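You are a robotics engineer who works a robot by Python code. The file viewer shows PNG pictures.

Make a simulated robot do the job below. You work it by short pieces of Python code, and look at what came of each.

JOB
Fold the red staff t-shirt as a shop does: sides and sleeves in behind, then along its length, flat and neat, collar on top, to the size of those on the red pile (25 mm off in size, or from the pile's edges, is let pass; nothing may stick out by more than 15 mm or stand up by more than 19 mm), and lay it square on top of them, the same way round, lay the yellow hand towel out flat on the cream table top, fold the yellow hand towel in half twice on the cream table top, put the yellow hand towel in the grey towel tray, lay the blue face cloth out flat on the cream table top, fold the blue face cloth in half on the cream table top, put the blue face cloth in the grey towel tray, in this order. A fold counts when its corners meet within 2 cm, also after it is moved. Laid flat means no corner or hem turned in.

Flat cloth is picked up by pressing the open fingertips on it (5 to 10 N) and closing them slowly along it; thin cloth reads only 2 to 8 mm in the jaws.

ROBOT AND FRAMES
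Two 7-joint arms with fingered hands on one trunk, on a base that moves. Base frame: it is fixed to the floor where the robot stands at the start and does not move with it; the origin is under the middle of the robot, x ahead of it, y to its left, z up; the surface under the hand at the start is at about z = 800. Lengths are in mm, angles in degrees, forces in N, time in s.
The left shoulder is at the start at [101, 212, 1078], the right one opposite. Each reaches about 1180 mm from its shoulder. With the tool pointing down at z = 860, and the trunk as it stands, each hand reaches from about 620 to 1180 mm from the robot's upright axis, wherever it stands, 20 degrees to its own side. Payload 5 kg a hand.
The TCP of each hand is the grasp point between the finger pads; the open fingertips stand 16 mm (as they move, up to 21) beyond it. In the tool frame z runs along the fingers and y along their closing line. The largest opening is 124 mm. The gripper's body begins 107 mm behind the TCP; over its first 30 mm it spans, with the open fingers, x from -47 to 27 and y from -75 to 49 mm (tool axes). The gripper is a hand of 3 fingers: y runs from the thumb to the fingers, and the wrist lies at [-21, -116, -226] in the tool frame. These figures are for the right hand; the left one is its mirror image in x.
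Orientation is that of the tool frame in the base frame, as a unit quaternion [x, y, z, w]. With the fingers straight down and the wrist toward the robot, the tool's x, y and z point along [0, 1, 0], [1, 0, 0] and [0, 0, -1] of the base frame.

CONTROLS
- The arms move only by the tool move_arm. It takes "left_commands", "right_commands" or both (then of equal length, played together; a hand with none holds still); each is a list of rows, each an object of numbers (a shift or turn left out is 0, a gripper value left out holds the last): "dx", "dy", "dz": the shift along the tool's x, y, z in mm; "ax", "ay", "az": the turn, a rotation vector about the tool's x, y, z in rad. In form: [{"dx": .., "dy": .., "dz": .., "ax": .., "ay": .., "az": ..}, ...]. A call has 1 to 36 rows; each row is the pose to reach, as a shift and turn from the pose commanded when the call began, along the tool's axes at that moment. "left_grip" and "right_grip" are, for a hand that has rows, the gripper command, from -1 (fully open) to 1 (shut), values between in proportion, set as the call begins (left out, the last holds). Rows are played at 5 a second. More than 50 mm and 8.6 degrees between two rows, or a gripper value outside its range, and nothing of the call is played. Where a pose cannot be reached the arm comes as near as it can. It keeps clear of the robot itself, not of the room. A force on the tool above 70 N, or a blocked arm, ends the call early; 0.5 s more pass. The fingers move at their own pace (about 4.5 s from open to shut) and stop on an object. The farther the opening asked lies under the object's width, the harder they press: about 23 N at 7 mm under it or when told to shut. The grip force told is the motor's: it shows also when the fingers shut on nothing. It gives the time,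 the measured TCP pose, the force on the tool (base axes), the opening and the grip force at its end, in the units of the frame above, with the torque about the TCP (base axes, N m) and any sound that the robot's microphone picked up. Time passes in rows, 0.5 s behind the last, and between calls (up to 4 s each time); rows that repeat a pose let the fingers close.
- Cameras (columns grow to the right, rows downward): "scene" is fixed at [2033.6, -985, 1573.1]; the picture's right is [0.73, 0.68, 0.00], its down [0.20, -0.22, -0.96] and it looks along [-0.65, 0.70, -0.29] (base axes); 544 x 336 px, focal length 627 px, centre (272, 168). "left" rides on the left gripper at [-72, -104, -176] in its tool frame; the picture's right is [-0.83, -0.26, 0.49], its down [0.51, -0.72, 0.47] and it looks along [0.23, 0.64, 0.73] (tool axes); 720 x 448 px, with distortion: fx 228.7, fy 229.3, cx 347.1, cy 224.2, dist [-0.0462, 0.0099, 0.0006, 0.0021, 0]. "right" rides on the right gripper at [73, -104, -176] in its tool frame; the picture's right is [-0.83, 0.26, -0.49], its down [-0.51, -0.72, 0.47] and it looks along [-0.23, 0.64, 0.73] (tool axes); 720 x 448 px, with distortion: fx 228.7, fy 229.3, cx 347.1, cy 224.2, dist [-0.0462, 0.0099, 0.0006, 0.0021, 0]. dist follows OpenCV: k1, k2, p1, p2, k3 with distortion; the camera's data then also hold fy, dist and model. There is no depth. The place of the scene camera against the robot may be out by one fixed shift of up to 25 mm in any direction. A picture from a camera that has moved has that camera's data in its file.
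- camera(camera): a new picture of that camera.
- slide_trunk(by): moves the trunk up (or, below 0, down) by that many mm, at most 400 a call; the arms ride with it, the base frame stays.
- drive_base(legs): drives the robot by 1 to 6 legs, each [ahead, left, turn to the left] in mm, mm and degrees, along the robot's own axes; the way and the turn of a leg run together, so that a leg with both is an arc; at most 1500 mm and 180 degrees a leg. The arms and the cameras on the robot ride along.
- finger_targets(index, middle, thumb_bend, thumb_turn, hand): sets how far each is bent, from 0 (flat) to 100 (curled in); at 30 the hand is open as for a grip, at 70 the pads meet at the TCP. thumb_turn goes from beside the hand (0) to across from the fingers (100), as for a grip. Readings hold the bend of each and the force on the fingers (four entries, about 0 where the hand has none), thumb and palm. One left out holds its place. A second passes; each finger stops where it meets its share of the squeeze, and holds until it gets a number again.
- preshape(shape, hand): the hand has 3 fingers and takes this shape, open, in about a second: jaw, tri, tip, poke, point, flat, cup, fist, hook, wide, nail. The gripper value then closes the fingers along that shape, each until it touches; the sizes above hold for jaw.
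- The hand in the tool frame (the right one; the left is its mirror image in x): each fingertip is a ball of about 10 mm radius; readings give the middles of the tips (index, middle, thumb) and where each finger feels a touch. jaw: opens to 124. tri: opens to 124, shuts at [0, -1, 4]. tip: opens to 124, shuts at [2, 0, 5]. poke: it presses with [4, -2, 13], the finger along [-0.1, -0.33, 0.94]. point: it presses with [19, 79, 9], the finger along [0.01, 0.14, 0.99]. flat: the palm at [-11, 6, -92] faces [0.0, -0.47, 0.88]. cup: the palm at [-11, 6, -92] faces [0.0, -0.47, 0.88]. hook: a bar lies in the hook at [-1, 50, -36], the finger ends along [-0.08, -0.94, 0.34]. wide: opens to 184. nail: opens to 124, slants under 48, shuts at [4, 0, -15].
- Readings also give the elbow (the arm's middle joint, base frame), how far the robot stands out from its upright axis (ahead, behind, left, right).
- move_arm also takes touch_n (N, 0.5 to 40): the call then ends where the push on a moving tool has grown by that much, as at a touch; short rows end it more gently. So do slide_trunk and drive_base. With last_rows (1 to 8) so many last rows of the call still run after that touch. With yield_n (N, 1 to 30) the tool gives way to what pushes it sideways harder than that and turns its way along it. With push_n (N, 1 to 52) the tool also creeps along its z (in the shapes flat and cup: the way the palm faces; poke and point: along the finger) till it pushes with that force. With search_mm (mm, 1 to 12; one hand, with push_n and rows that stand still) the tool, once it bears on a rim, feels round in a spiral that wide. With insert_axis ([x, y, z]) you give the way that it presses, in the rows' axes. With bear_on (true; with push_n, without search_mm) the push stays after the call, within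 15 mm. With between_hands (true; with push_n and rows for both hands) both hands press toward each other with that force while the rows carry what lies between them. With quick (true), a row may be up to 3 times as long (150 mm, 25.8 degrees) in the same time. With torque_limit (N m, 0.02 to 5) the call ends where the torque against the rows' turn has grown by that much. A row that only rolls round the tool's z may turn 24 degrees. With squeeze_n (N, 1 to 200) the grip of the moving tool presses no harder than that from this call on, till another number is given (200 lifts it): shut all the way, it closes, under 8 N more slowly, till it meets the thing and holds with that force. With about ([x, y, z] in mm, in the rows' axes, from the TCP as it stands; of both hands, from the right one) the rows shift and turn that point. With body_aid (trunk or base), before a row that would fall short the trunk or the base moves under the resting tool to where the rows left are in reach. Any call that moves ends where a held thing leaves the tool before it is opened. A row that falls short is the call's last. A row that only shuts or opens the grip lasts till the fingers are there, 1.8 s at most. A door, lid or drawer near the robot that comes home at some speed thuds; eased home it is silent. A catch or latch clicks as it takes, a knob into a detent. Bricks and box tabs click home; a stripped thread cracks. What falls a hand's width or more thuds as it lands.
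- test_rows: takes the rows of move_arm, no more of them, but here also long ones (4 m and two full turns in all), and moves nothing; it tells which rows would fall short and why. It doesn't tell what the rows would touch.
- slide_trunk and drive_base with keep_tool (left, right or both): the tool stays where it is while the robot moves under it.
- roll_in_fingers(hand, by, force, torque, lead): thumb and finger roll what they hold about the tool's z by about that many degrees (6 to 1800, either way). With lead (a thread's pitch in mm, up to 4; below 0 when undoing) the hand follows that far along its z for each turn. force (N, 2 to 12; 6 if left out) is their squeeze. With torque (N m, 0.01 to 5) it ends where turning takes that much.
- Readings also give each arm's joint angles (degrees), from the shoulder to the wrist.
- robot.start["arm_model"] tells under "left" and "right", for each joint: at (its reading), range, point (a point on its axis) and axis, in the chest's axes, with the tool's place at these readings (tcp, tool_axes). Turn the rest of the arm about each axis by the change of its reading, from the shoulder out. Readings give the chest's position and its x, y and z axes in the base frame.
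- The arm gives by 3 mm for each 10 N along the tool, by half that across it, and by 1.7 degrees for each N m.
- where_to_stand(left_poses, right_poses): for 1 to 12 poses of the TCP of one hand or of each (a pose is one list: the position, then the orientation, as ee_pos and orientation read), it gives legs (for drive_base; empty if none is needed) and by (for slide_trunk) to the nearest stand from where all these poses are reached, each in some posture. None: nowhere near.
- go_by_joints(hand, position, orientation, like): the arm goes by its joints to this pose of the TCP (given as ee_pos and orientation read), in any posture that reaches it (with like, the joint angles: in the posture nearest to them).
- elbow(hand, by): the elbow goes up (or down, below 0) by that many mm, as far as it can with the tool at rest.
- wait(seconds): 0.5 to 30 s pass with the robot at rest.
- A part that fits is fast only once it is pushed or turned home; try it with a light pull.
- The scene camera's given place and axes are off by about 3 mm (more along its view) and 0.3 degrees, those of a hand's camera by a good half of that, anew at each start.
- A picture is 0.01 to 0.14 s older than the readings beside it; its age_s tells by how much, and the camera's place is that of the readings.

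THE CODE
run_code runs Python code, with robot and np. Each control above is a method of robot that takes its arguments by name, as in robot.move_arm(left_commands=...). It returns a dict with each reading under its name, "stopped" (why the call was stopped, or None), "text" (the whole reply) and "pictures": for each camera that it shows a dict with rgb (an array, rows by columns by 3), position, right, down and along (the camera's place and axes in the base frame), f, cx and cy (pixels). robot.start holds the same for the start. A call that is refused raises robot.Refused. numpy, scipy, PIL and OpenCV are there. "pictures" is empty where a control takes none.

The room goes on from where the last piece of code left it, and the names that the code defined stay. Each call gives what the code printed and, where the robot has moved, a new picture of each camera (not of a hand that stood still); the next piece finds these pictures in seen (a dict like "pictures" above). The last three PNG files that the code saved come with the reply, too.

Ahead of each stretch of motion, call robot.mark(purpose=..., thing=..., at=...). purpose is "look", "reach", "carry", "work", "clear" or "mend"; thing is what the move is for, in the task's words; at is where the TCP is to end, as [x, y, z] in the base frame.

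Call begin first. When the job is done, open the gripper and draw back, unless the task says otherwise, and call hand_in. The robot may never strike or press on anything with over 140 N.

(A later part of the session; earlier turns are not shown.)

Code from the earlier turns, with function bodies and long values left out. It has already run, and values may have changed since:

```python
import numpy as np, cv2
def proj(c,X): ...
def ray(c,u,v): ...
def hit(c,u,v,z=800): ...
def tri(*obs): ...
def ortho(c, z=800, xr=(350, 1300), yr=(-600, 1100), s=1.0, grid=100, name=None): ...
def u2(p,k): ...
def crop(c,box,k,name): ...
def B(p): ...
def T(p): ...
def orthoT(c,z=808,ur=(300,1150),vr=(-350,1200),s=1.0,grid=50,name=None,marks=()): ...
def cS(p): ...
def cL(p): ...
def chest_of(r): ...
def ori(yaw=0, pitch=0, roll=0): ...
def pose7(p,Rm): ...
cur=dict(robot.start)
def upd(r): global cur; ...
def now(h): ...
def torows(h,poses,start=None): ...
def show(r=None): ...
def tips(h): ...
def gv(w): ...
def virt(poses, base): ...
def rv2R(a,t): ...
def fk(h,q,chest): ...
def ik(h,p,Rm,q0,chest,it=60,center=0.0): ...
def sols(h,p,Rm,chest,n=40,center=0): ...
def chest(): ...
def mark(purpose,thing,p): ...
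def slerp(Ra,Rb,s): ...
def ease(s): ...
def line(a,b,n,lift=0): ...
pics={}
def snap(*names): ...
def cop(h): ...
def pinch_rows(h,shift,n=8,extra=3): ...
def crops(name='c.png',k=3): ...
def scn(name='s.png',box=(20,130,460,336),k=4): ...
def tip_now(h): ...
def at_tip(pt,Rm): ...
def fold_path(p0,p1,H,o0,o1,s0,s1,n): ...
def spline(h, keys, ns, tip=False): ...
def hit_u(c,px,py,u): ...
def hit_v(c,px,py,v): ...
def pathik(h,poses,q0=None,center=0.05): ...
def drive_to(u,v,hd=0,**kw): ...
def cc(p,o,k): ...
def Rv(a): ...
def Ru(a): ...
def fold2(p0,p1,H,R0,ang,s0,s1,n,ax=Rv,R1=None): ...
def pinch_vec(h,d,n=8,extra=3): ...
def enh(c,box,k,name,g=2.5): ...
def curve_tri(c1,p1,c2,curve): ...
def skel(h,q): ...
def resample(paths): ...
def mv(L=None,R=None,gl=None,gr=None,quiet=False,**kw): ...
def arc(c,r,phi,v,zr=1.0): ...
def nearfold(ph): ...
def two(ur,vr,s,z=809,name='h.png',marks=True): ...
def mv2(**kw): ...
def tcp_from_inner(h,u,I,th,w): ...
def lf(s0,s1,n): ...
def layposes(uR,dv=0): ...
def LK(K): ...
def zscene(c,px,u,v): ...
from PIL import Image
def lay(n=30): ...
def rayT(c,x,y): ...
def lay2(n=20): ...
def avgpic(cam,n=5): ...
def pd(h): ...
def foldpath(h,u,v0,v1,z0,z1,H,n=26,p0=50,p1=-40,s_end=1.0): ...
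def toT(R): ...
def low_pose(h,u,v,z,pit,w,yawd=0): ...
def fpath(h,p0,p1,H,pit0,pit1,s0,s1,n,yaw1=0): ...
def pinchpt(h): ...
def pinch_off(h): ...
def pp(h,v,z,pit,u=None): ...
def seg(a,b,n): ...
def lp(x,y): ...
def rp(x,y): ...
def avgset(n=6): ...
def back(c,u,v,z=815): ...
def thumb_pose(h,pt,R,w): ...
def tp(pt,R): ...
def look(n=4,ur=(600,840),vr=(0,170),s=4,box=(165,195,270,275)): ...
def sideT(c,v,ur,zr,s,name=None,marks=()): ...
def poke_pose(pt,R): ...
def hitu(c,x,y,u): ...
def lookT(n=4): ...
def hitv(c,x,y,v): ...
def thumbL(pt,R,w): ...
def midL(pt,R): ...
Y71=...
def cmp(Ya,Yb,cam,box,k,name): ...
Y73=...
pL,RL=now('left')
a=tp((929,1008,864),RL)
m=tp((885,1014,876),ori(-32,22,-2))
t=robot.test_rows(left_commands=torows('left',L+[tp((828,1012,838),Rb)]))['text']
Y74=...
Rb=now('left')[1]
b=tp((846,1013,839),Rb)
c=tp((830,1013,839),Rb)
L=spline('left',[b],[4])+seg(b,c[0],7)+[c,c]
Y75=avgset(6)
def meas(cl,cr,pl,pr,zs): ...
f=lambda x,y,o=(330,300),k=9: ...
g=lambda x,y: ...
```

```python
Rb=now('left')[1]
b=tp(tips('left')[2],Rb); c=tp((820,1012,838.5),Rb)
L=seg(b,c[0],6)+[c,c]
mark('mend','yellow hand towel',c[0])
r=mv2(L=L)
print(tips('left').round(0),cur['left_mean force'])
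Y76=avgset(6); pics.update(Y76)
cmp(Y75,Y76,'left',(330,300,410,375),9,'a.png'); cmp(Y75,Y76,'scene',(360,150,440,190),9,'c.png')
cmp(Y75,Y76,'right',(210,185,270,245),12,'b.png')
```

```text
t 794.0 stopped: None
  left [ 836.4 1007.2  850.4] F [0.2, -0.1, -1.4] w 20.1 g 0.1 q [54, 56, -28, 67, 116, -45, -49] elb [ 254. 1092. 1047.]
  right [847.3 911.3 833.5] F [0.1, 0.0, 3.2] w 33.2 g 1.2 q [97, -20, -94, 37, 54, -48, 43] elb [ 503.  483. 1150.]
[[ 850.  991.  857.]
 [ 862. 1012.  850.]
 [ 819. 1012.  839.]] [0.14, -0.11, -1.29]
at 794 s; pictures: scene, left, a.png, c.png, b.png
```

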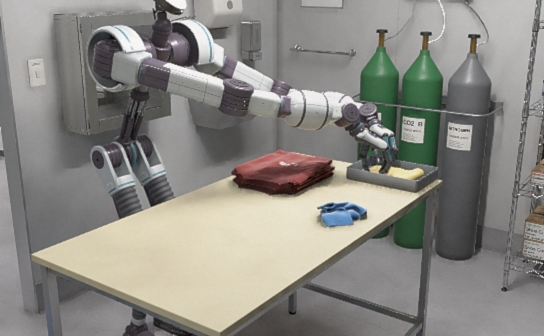

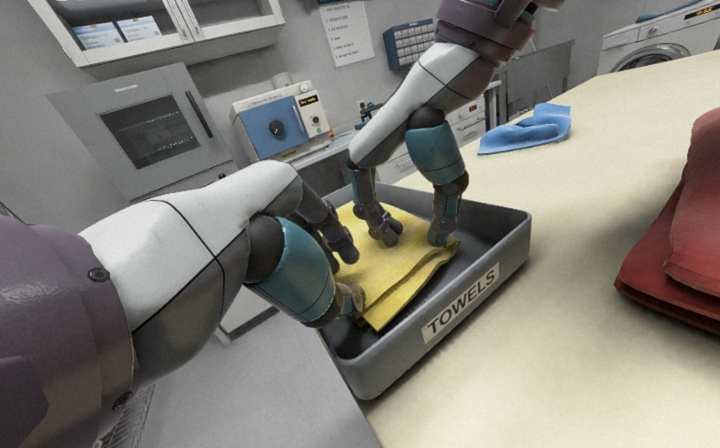

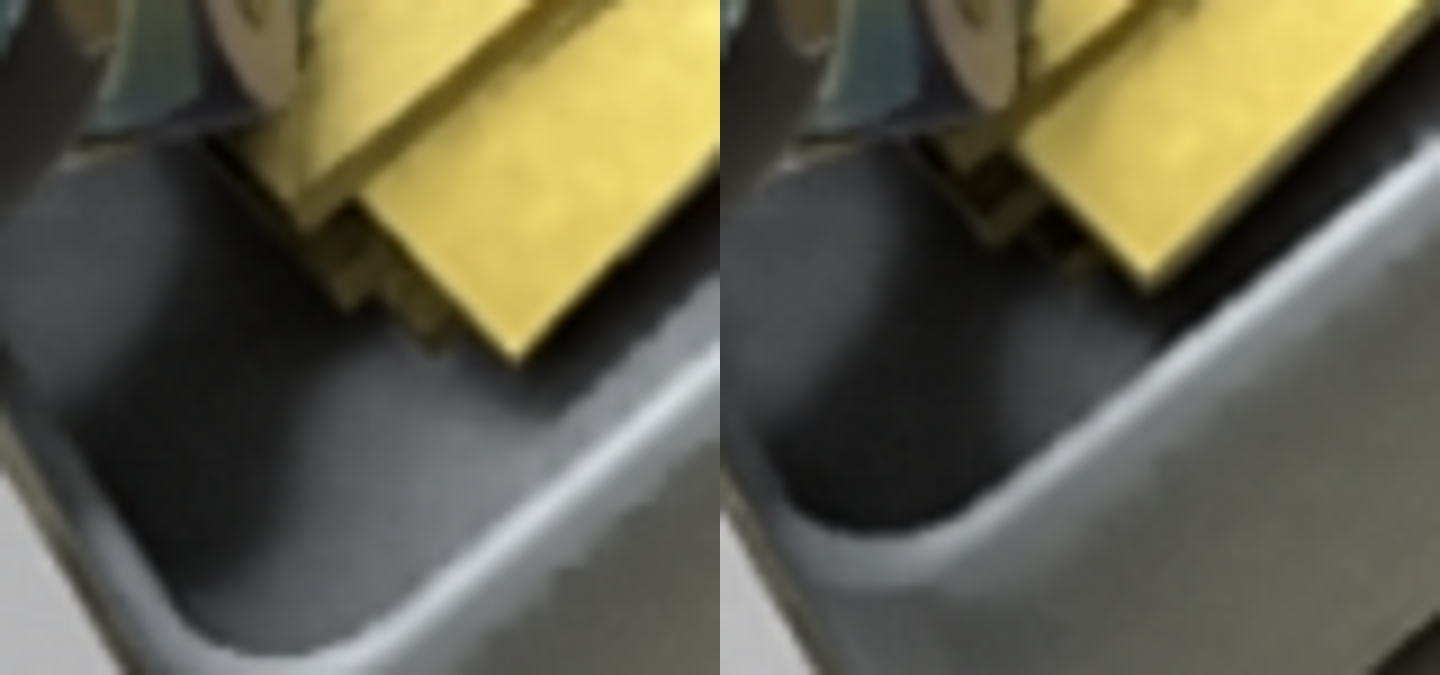

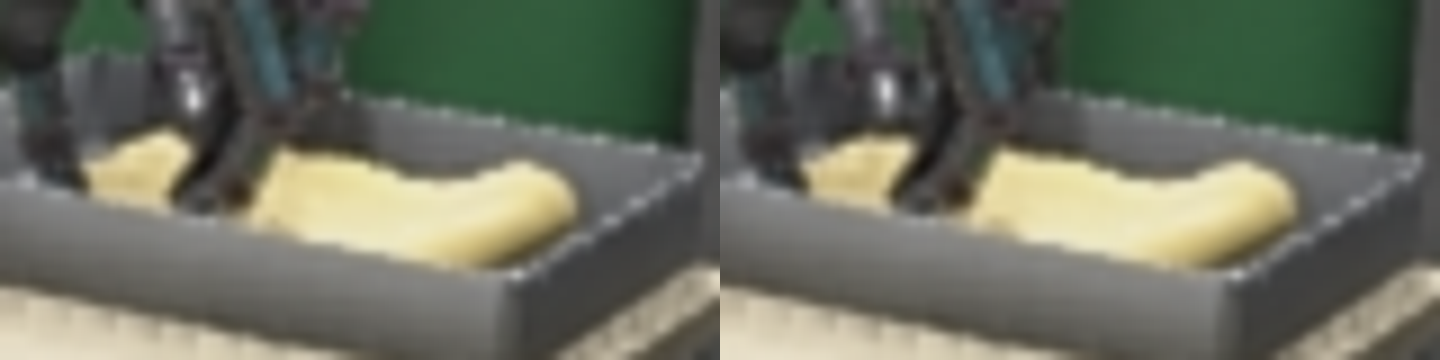

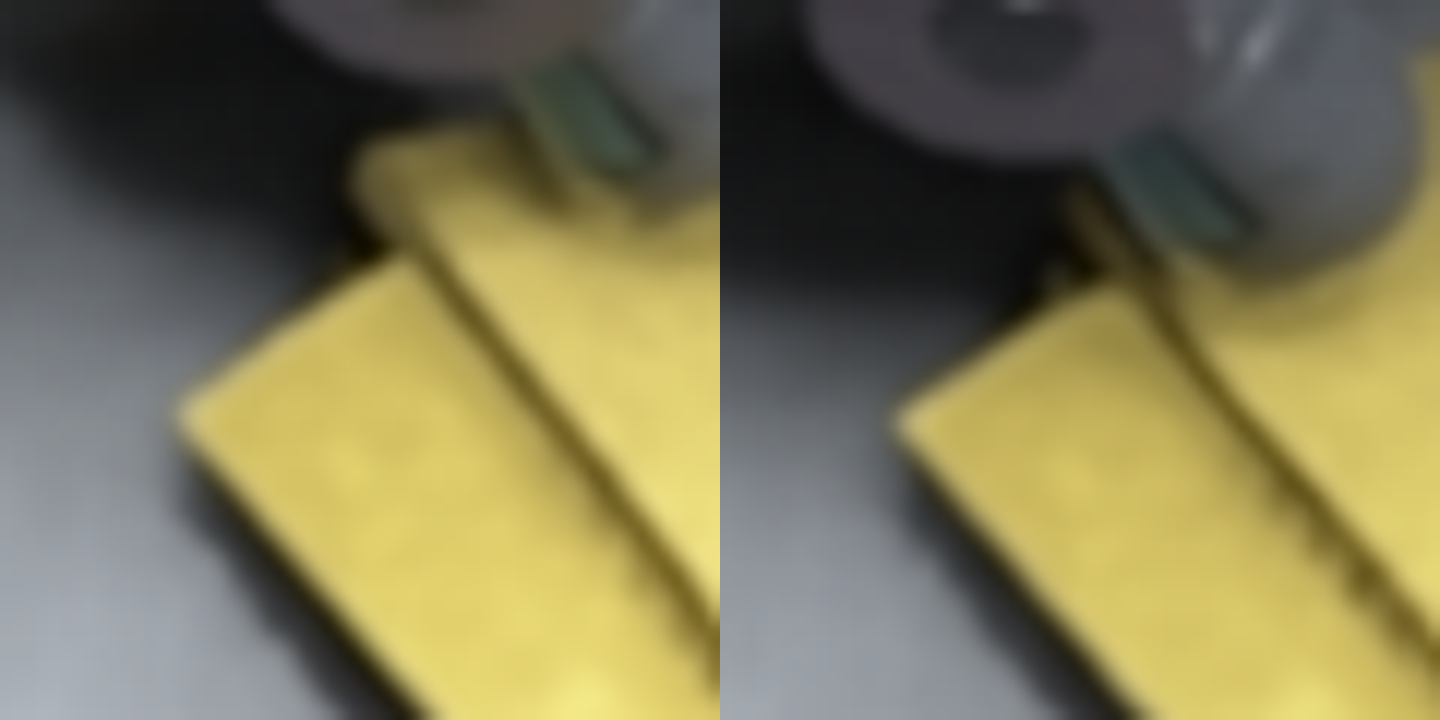

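```python
cl=Y76['left']
print('rim inner',[T(hit(cl,*f(x-720,y),852)).round(0) for x,y in ((1100,405),(1250,285),(1400,160))])
Rb=now('left')[1]; pR,RR=now('right')
a=tp((826,1012,847),Rb); b0=tp((838,1012,845),Rb); b=tp((838,1012,835.5),Rb); c=tp((805,1012,835.5),Rb)
L=spline('left',[a,b0,b],[2,3,3])+seg(b,c[0],11)+[c,c]
Rr=[(pR,RR)]*8+seg((pR,RR),pR+[-22,1,0],11)+[(pR+[-22,1,0],RR)]*2
t=robot.test_rows(left_commands=torows('left',L),right_commands=torows('right',Rr))['text']; print(t[:100])
if t.startswith('every'):
    mark('mend','yellow hand towel',c[0])
    r=mv2(L=L,R=Rr)
    print(tips('left').round(0),cur['left_mean force'],tips('right').round(0))
    Y77=avgset(6); pics.update(Y77)
    crop(Y77['left'],(320,210,500,390),5,'a.png'); cmp(Y76,Y77,'scene',(345,150,440,190),8,'c.png')
    crop(Y77['right'],(200,170,360,340),6,'b.png')
```

```text
rim inner [array([ 761., 1031.,  852.]), array([ 761., 1017.,  852.]), array([ 762., 1002.,  852.])]
every row is in reach
left fingertips at the last pose, as now bent (base frame): [[705.0, 1089.0, 8
t 798.7 stopped: None
  left [ 822.2 1007.4  846.7] F [-0.4, 0.0, -1.0] w 20.7 g 0.0 q [52, 57, -27, 70, 118, -44, -49] elb [ 239. 1099. 1047.]
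  right [825.5 911.9 834. ] F [1.0, 0.2, 2.8] w 33.2 g 0.1 q [97, -18, -94, 45, 50, -51, 48] elb [ 510.  462. 1143.]
[[ 836.  991.  853.]
 [ 847. 1012.  846.]
 [ 805. 1012.  836.]] [-0.06, -0.03, -0.96] [[843. 931. 829.]
 [857. 912. 830.]
 [802. 899. 831.]]
at 799 s; pictures: scene, right, left, a.png, c.png, b.png
```

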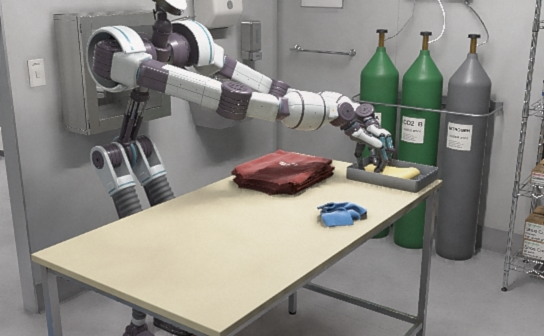

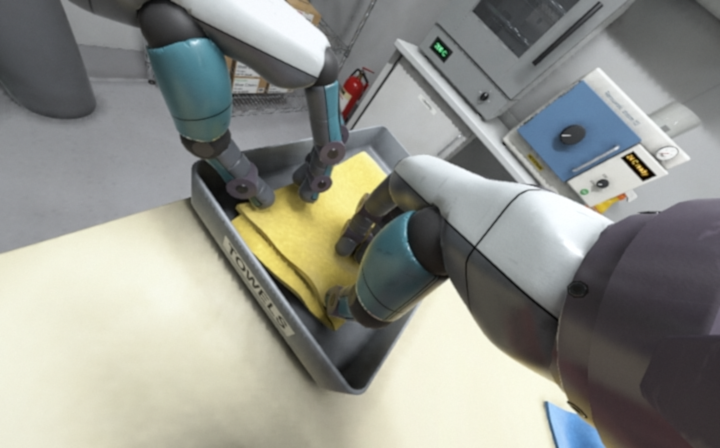

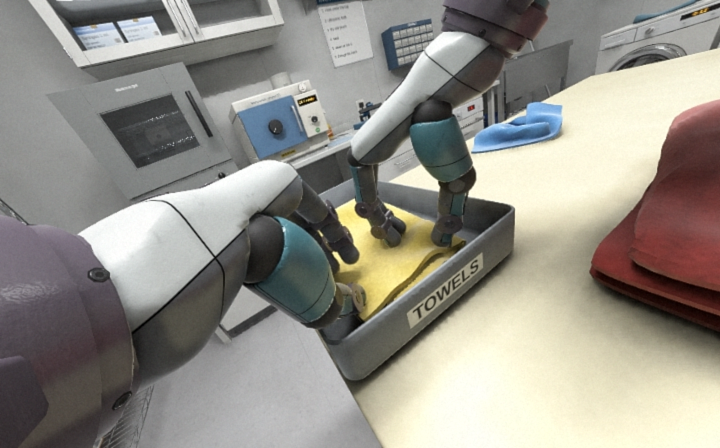

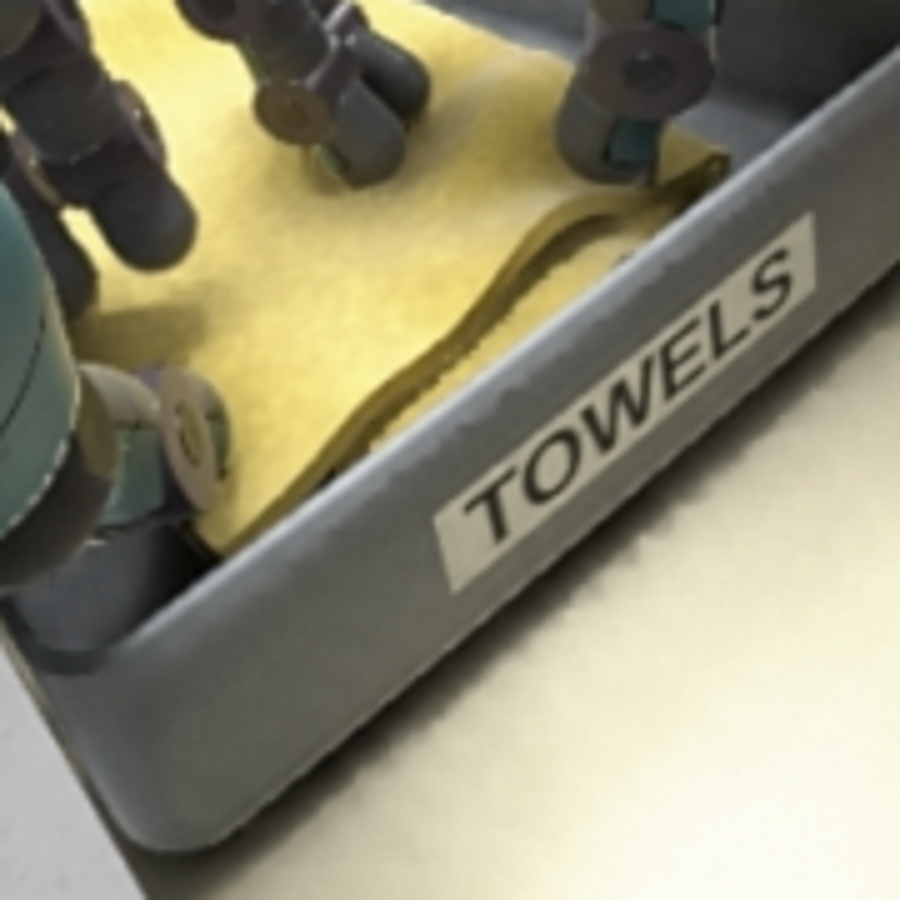

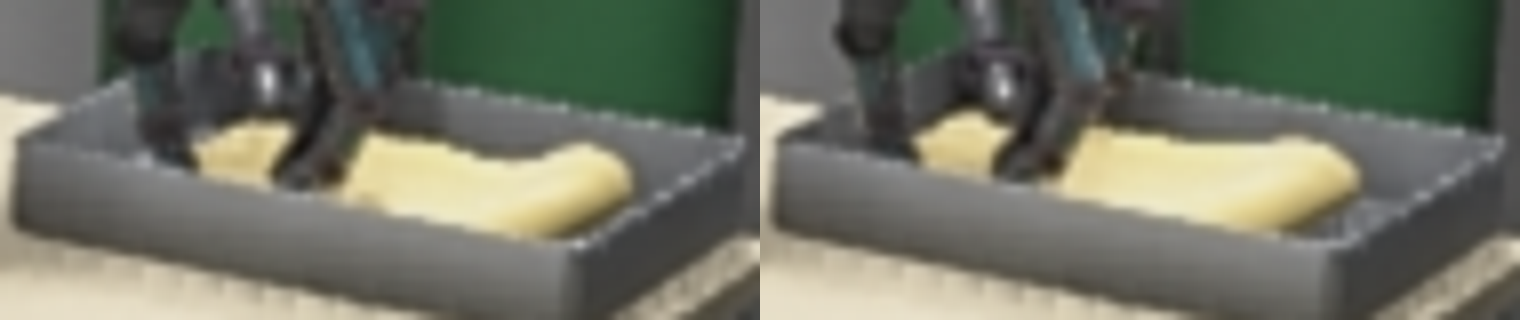

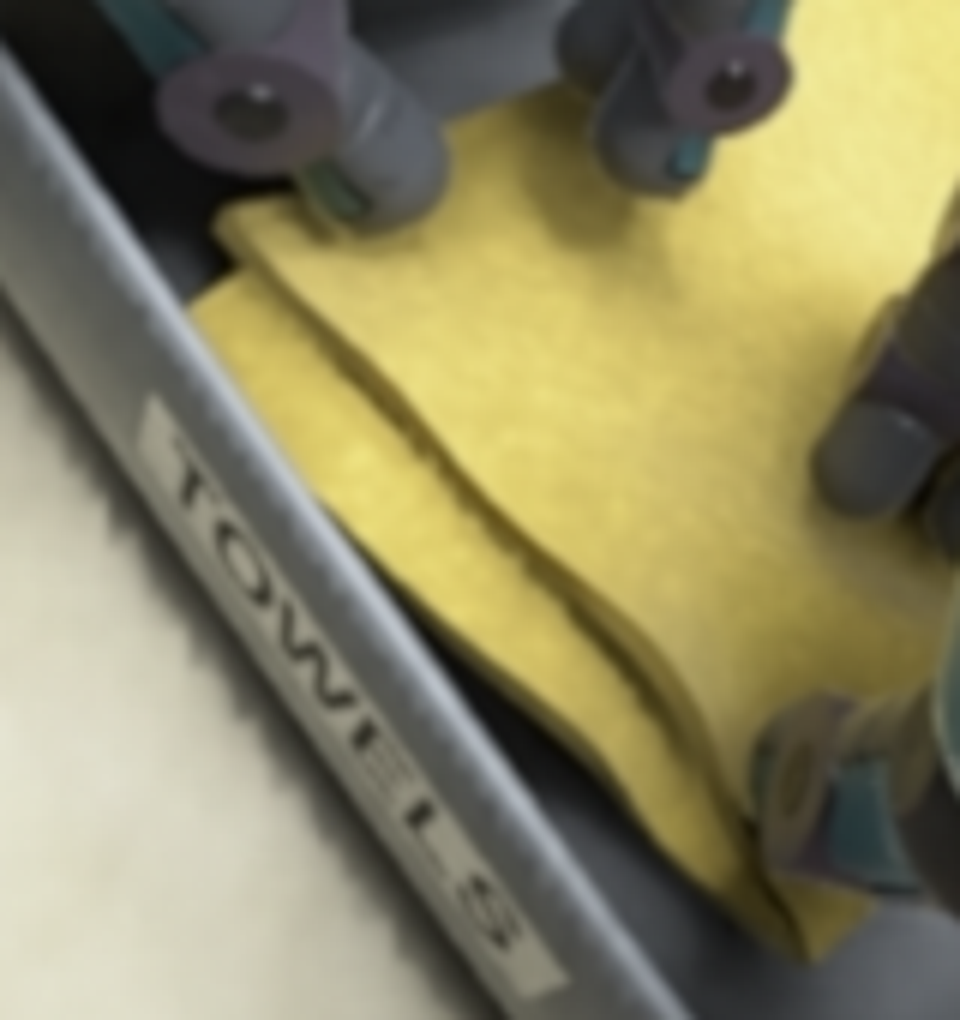

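```python
pL,RL=now('left'); pR,RR=now('right')
Rr=spline('right',[(pR+[0,0,18],RR),(pR+[0,-8,75],RR),(np.array([815,700,985.]),ori(25,8)),(np.array([810,560,990.]),ori(20,10))],[3,4,9,9])
Ra=ori(-86,2)
hov=tp((850,1004,866),Ra)
L=spline('left',[(pL,RL),(pL+[1,0,28],RL),(np.array([838,1000,892.]),ori(-50,12,-8)),hov],[6,4,7,8])
t=robot.test_rows(left_commands=torows('left',L),right_commands=torows('right',Rr))['text']; print(t[:200])
if t.startswith('every'):
    mark('clear','yellow hand towel',hov[0])
    r=mv2(L=L,R=Rr)
    Y78=avgset(10); pics.update(Y78)
    crop(Y78['left'],(330,170,570,410),4,'a.png'); sideT(Y78['scene'],1022,(740,1040),(795,875),4,name='c.png')
    print(T(Y78['left']['position']).round(0))
```

```text
every row is in reach
left fingertips at the last pose, as now bent (base frame): [[717.0, 1062.0, 865.0], [742.0, 1066.0, 865.0], [718.0, 1103.0, 866.0]]
right fingertips at the last pose, as now ben
t 799.9 stopped: stopped in row 4 (right hand): the held thing left the tool; the commanded pose is now the measured one
  left [ 822.3 1007.3  846.7] F [-0.4, 0.0, -1.0] w 21.9 g 0.1 q [52, 57, -27, 70, 118, -44, -49] elb [ 239. 1099. 1047.]
  right [825.6 910.7 860.9] F [0.0, 0.1, 0.4] w 40.5 g 0.0 q [99, -17, -92, 48, 50, -53, 48] elb [ 517.  454. 1154.]
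!! stopped in row 4 (right hand): the held thing left the tool; the commanded pose is now the measured one []
Traceback (most recent call last):
  File "code295", line 10, in <module>
    r=mv2(L=L,R=Rr)
  File "code103", line 3, in mv2
    if r['stopped']: raise RuntimeError('stopped: '+r['stopped'])
                     ^^^^^^^^^^^^^^^^^^^^^^^^^^^^^^^^^^^^^^^^^^^^
RuntimeError: stopped: stopped in row 4 (right hand): the held thing left the tool; the commanded pose is now the measured one
at 800 s; pictures: scene, right
```

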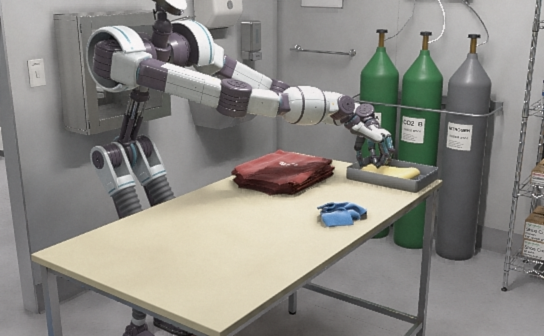

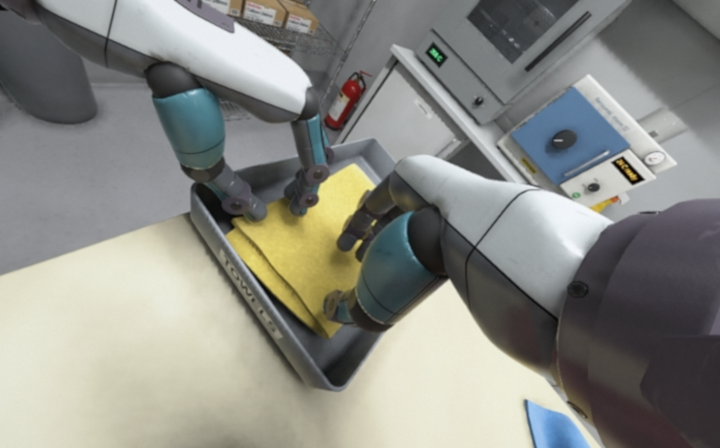

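```python
pL,RL=now('left'); pR,RR=now('right')
Rr=spline('right',[(pR+[0,-8,48],RR),(np.array([815,700,985.]),ori(25,8)),(np.array([810,560,990.]),ori(20,10))],[4,9,9])
L=spline('left',[(pL+[1,0,28],RL),(np.array([838,1000,892.]),ori(-50,12,-8)),hov],[5,8,9])
t=robot.test_rows(left_commands=torows('left',L),right_commands=torows('right',Rr))['text']; print(t[:200])
if t.startswith('every'):
    mark('clear','yellow hand towel',hov[0])
    r=mv2(L=L,R=Rr)
    Y78=avgset(10); pics.update(Y78)
    crop(Y78['left'],(330,170,570,410),4,'a.png'); sideT(Y78['scene'],1022,(740,1040),(795,875),4,name='c.png')
    print(T(Y78['left']['position']).round(0))
```

```text
every row is in reach
left fingertips at the last pose, as now bent (base frame): [[717.0, 1062.0, 865.0], [742.0, 1066.0, 865.0], [719.0, 1103.0, 866.0]]
right fingertips at the last pose, as now ben
t 804.9 stopped: None
  left [852.7 983.4 869.2] F [0.2, 0.0, -0.4] w 21.9 g 0.1 q [88, 40, -46, 36, 96, -93, -97] elb [ 440.  992. 1126.]
  right [809.7 560.  988.9] F [0.1, 0.0, 0.4] w 40.7 g 0.1 q [105, 30, -89, 103, 40, -63, 64] elb [ 512.   74. 1207.]
[ 773. 1089. 1042.]
at 805 s; pictures: scene, right, left, a.png, c.png
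```

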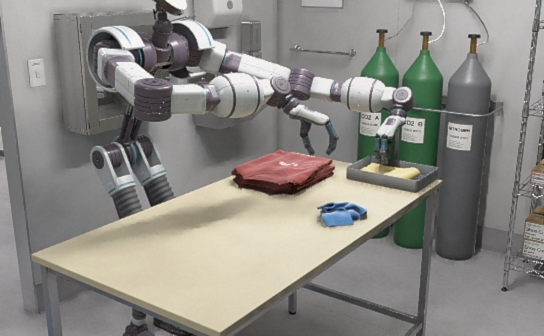

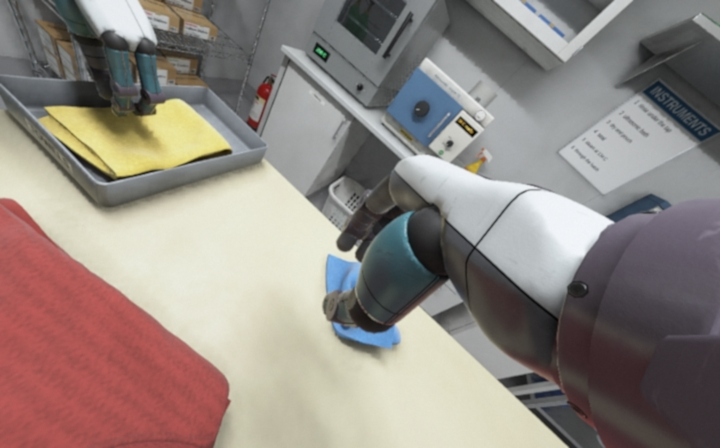

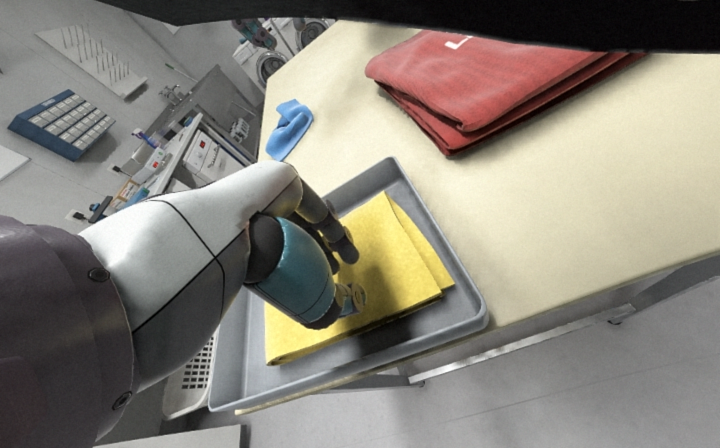

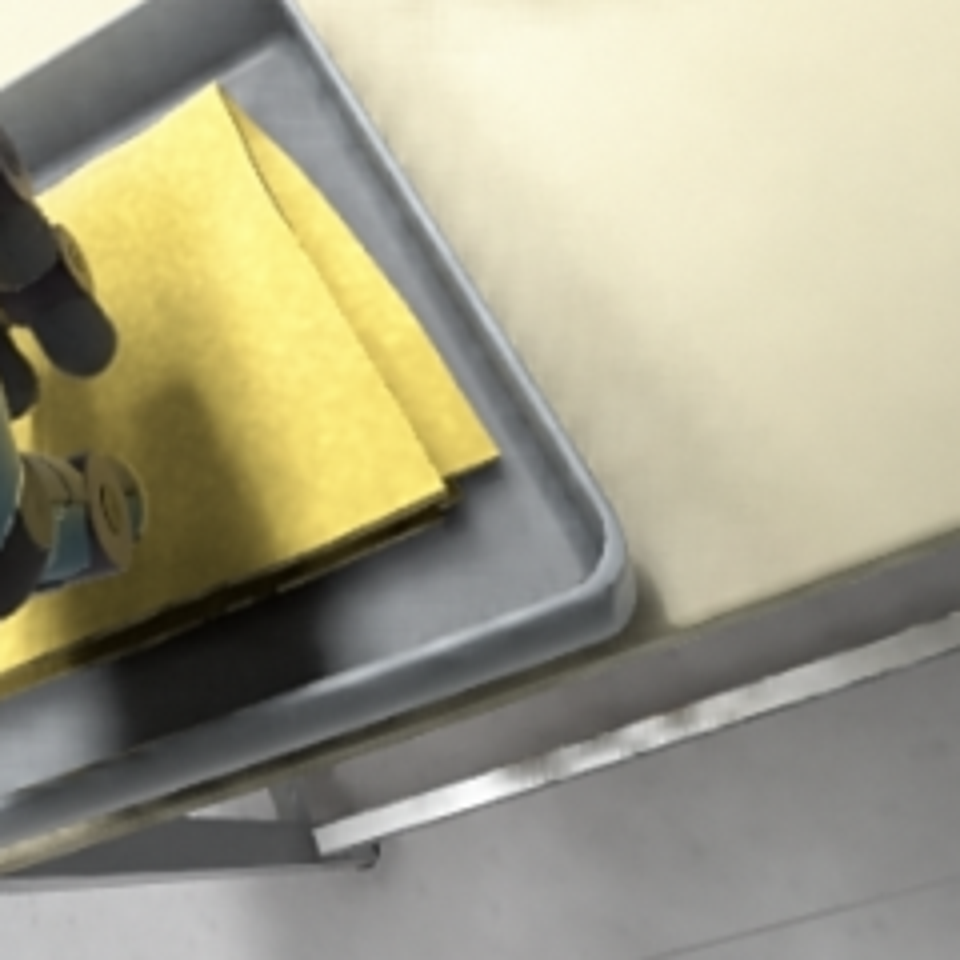

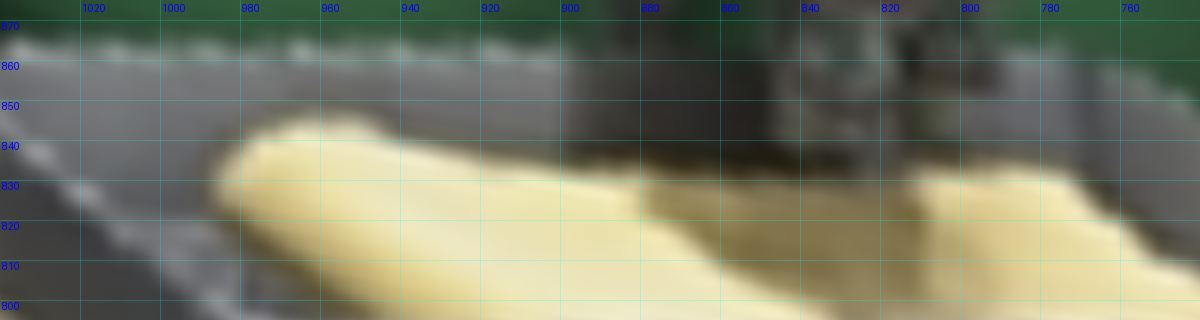

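```python
cl=Y78['left']
a=np.array(Image.fromarray(cl['rgb']).crop((420,268,480,313)).resize((1200,900),Image.BICUBIC)).astype(float)
Image.fromarray((255*(a/255)**0.65).astype(np.uint8)).save('a.png')
crop(cl,(250,320,340,380),14,'b.png')
orthoT(cl,820,(750,1010),(850,1060),4,name='h.png')
```

```text
at 805 s; pictures: a.png, b.png, h.png
```

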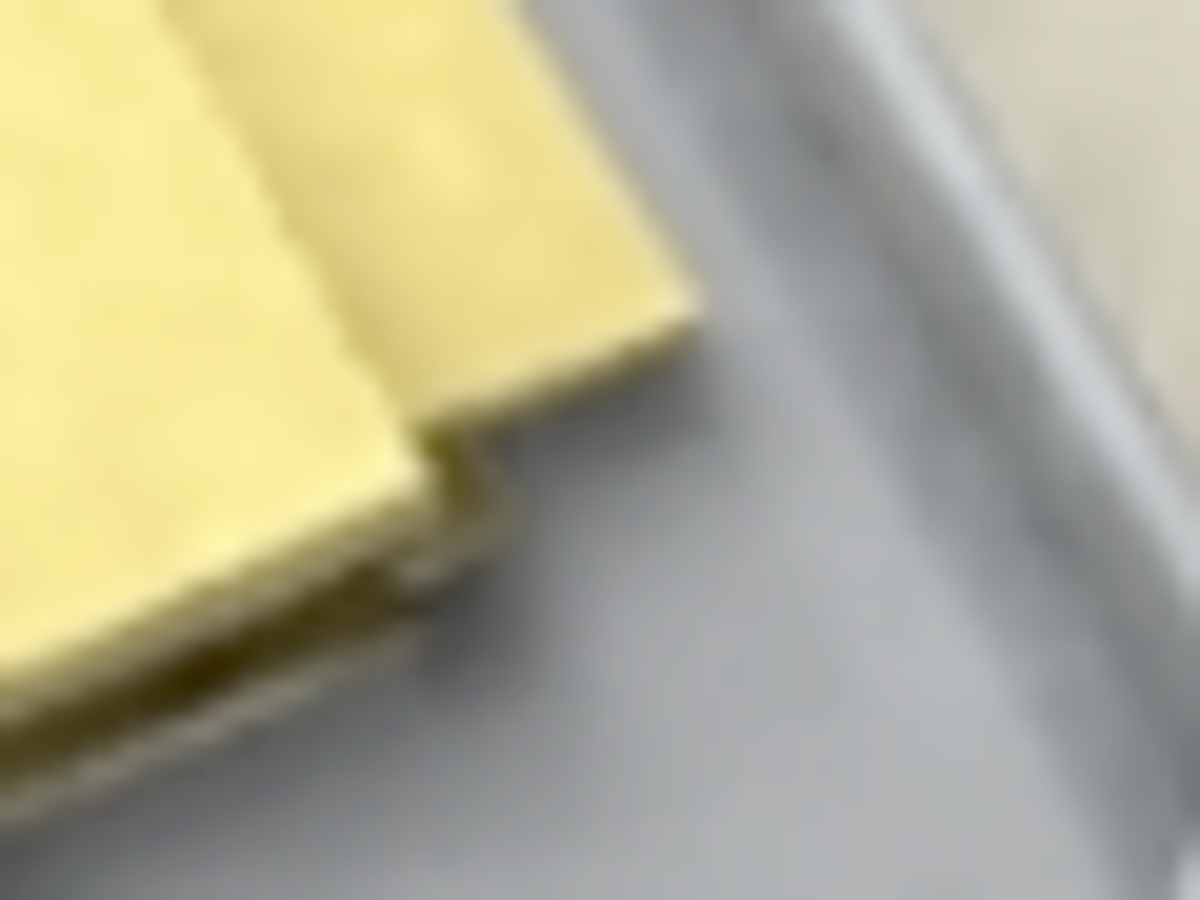

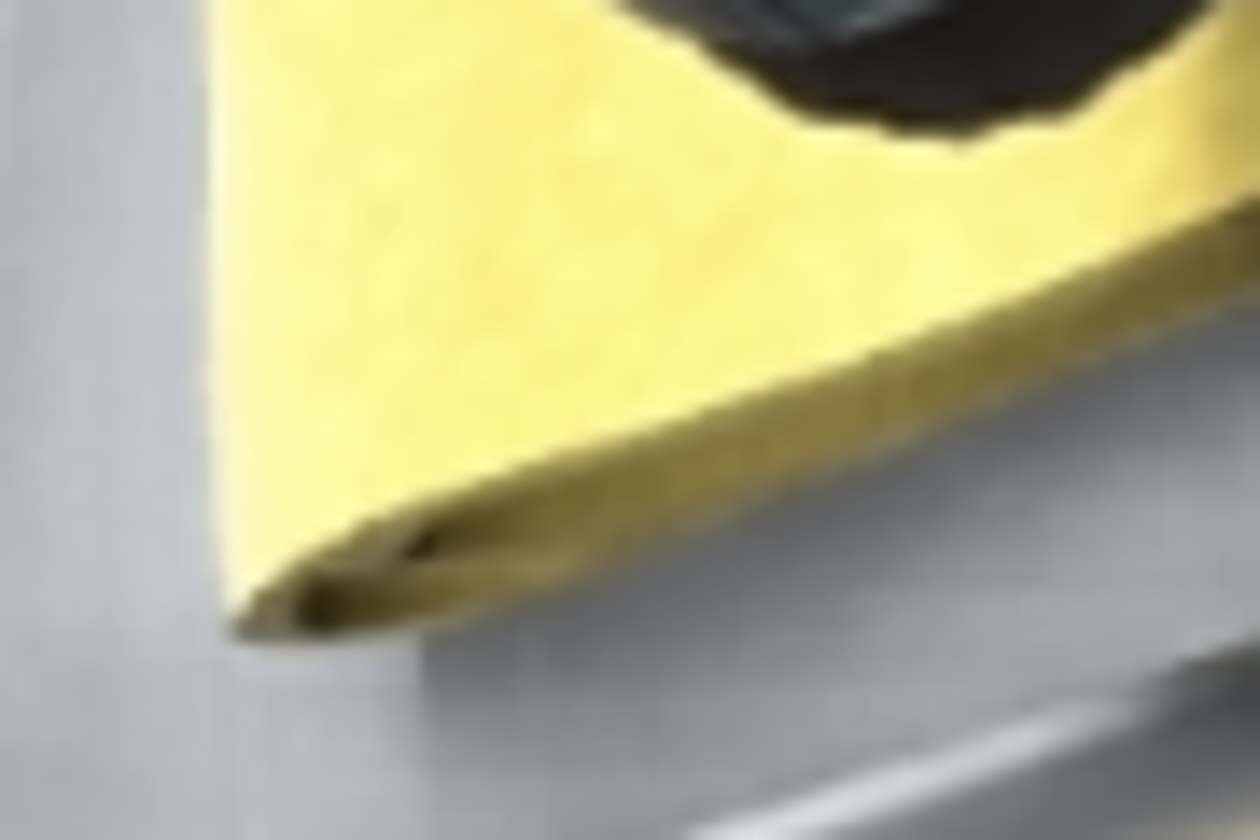

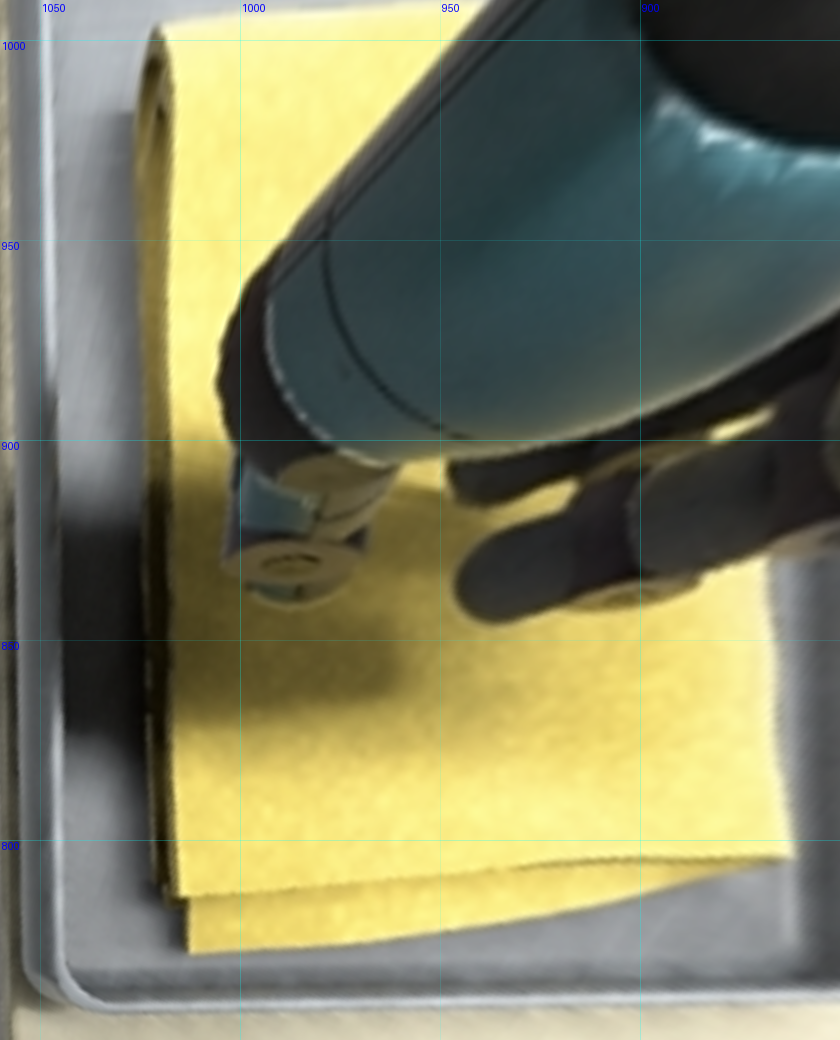

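```python
f2=lambda x,y:f(x,y,(420,268),20)
pl=dict(top=f2(432,478),sec=f2(705,305),third=f2(402,612),bot=f2(512,515))
for zs in (dict(top=829.5,sec=817,third=815.5,bot=810.5),dict(top=829.5,sec=821,third=815.5,bot=810.5),dict(top=831,sec=813,third=815.5,bot=810.5)):
    meas(cl,None,pl,{},zs)
crop(Y78['right'],(25,90,85,135),16,'a.png')
```

```text
top [ 785.2 1018.4  829.5]
sec [ 771.3 1011.6  817. ]
third [ 789.8 1018.9  815.5]
bot [ 783.6 1015.1  810.5]
top sec 2D 15.4 3D 19.8 | top third 2D 4.7 3D 14.8 | top bot 2D 3.6 3D 19.3 | sec third 2D 19.9 3D 19.9 | sec bot 2D 12.8 3D 14.3 | third bot 2D 7.3 3D 8.8 | 
top [ 785.2 1018.4  829.5]
sec [ 771.4 1013.   821. ]
third [ 789.8 1018.9  815.5]
bot [ 783.6 1015.1  810.5]
top sec 2D 14.8 3D 17.1 | top third 2D 4.7 3D 14.8 | top bot 2D 3.6 3D 19.3 | sec third 2D 19.4 3D 20.2 | sec bot 2D 12.4 3D 16.3 | third bot 2D 7.3 3D 8.8 | 
top [ 785.1 1018.9  831. ]
sec [ 771.3 1010.2  813. ]
third [ 789.8 1018.9  815.5]
bot [ 783.6 1015.1  810.5]
top sec 2D 16.3 3D 24.3 | top third 2D 4.7 3D 16.2 | top bot 2D 4.1 3D 20.9 | sec third 2D 20.5 3D 20.6 | sec bot 2D 13.2 3D 13.5 | third bot 2D 7.3 3D 8.8 |
at 805 s; pictures: a.png
```

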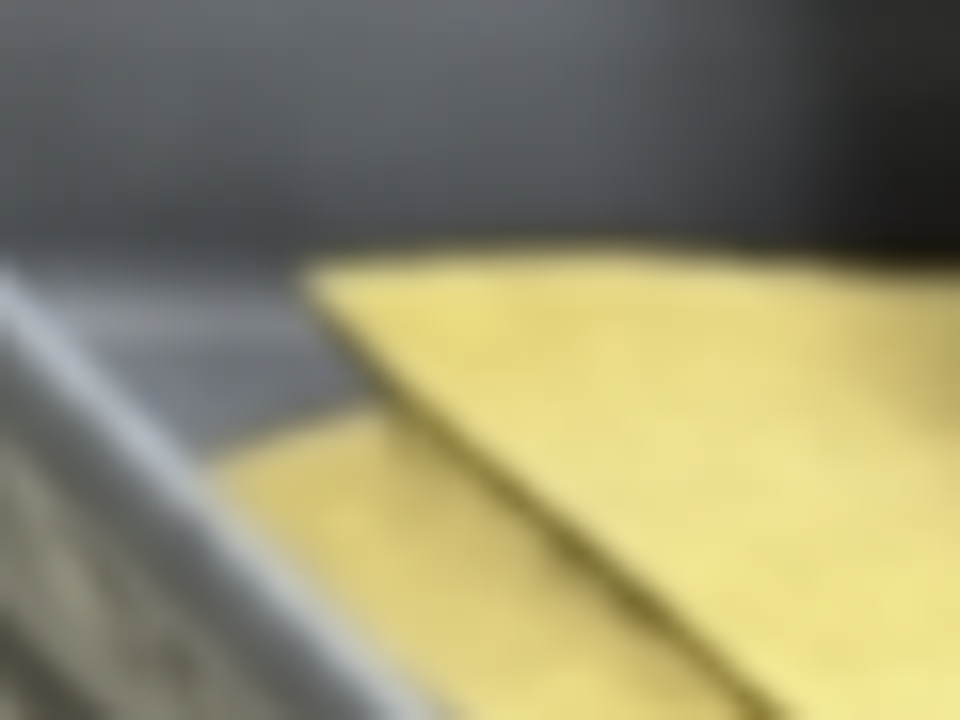

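```python
pL,RL=now('left')
b=tp((850,1000,833),RL); c=tp((841,1000,833),RL); d=tp((846,1003,868),RL)
L=spline('left',[b],[6])+seg(b,c[0],5)+[c]+spline('left',[d],[1])[:0]
L+=[(c[0]+(d[0]-c[0])*np.array([max(0,s-.3)/.7,max(0,s-.3)/.7,s]),RL) for s in (0.1,0.3,0.55,0.8,1,1)]
mark('mend','yellow hand towel',c[0])
r=mv(L=L)
Y79=avgset(10); pics.update(Y79); cl=Y79['left']
a=np.array(Image.fromarray(cl['rgb']).crop((420,268,480,313)).resize((1200,900),Image.BICUBIC)).astype(float)
Image.fromarray((255*(a/255)**0.65).astype(np.uint8)).save('a.png')
orthoT(cl,820,(750,1010),(850,1060),4,name='h.png'); sideT(Y79['scene'],1020,(740,1040),(795,875),4,name='c.png')
```

```text
t 808.7 stopped: None
  left [848.2 982.4 872.3] F [0.2, -0.1, -0.7] w 19.6 g 0.1 q [87, 41, -47, 38, 98, -93, -96] elb [ 433. 1000. 1124.]
  right [809.6 560.  989. ] F [0.3, -0.1, 0.3] w 40.7 g 0.2 q [105, 30, -89, 103, 40, -63, 64] elb [ 512.   74. 1207.]
at 809 s; pictures: scene, left, a.png, h.png, c.png
```

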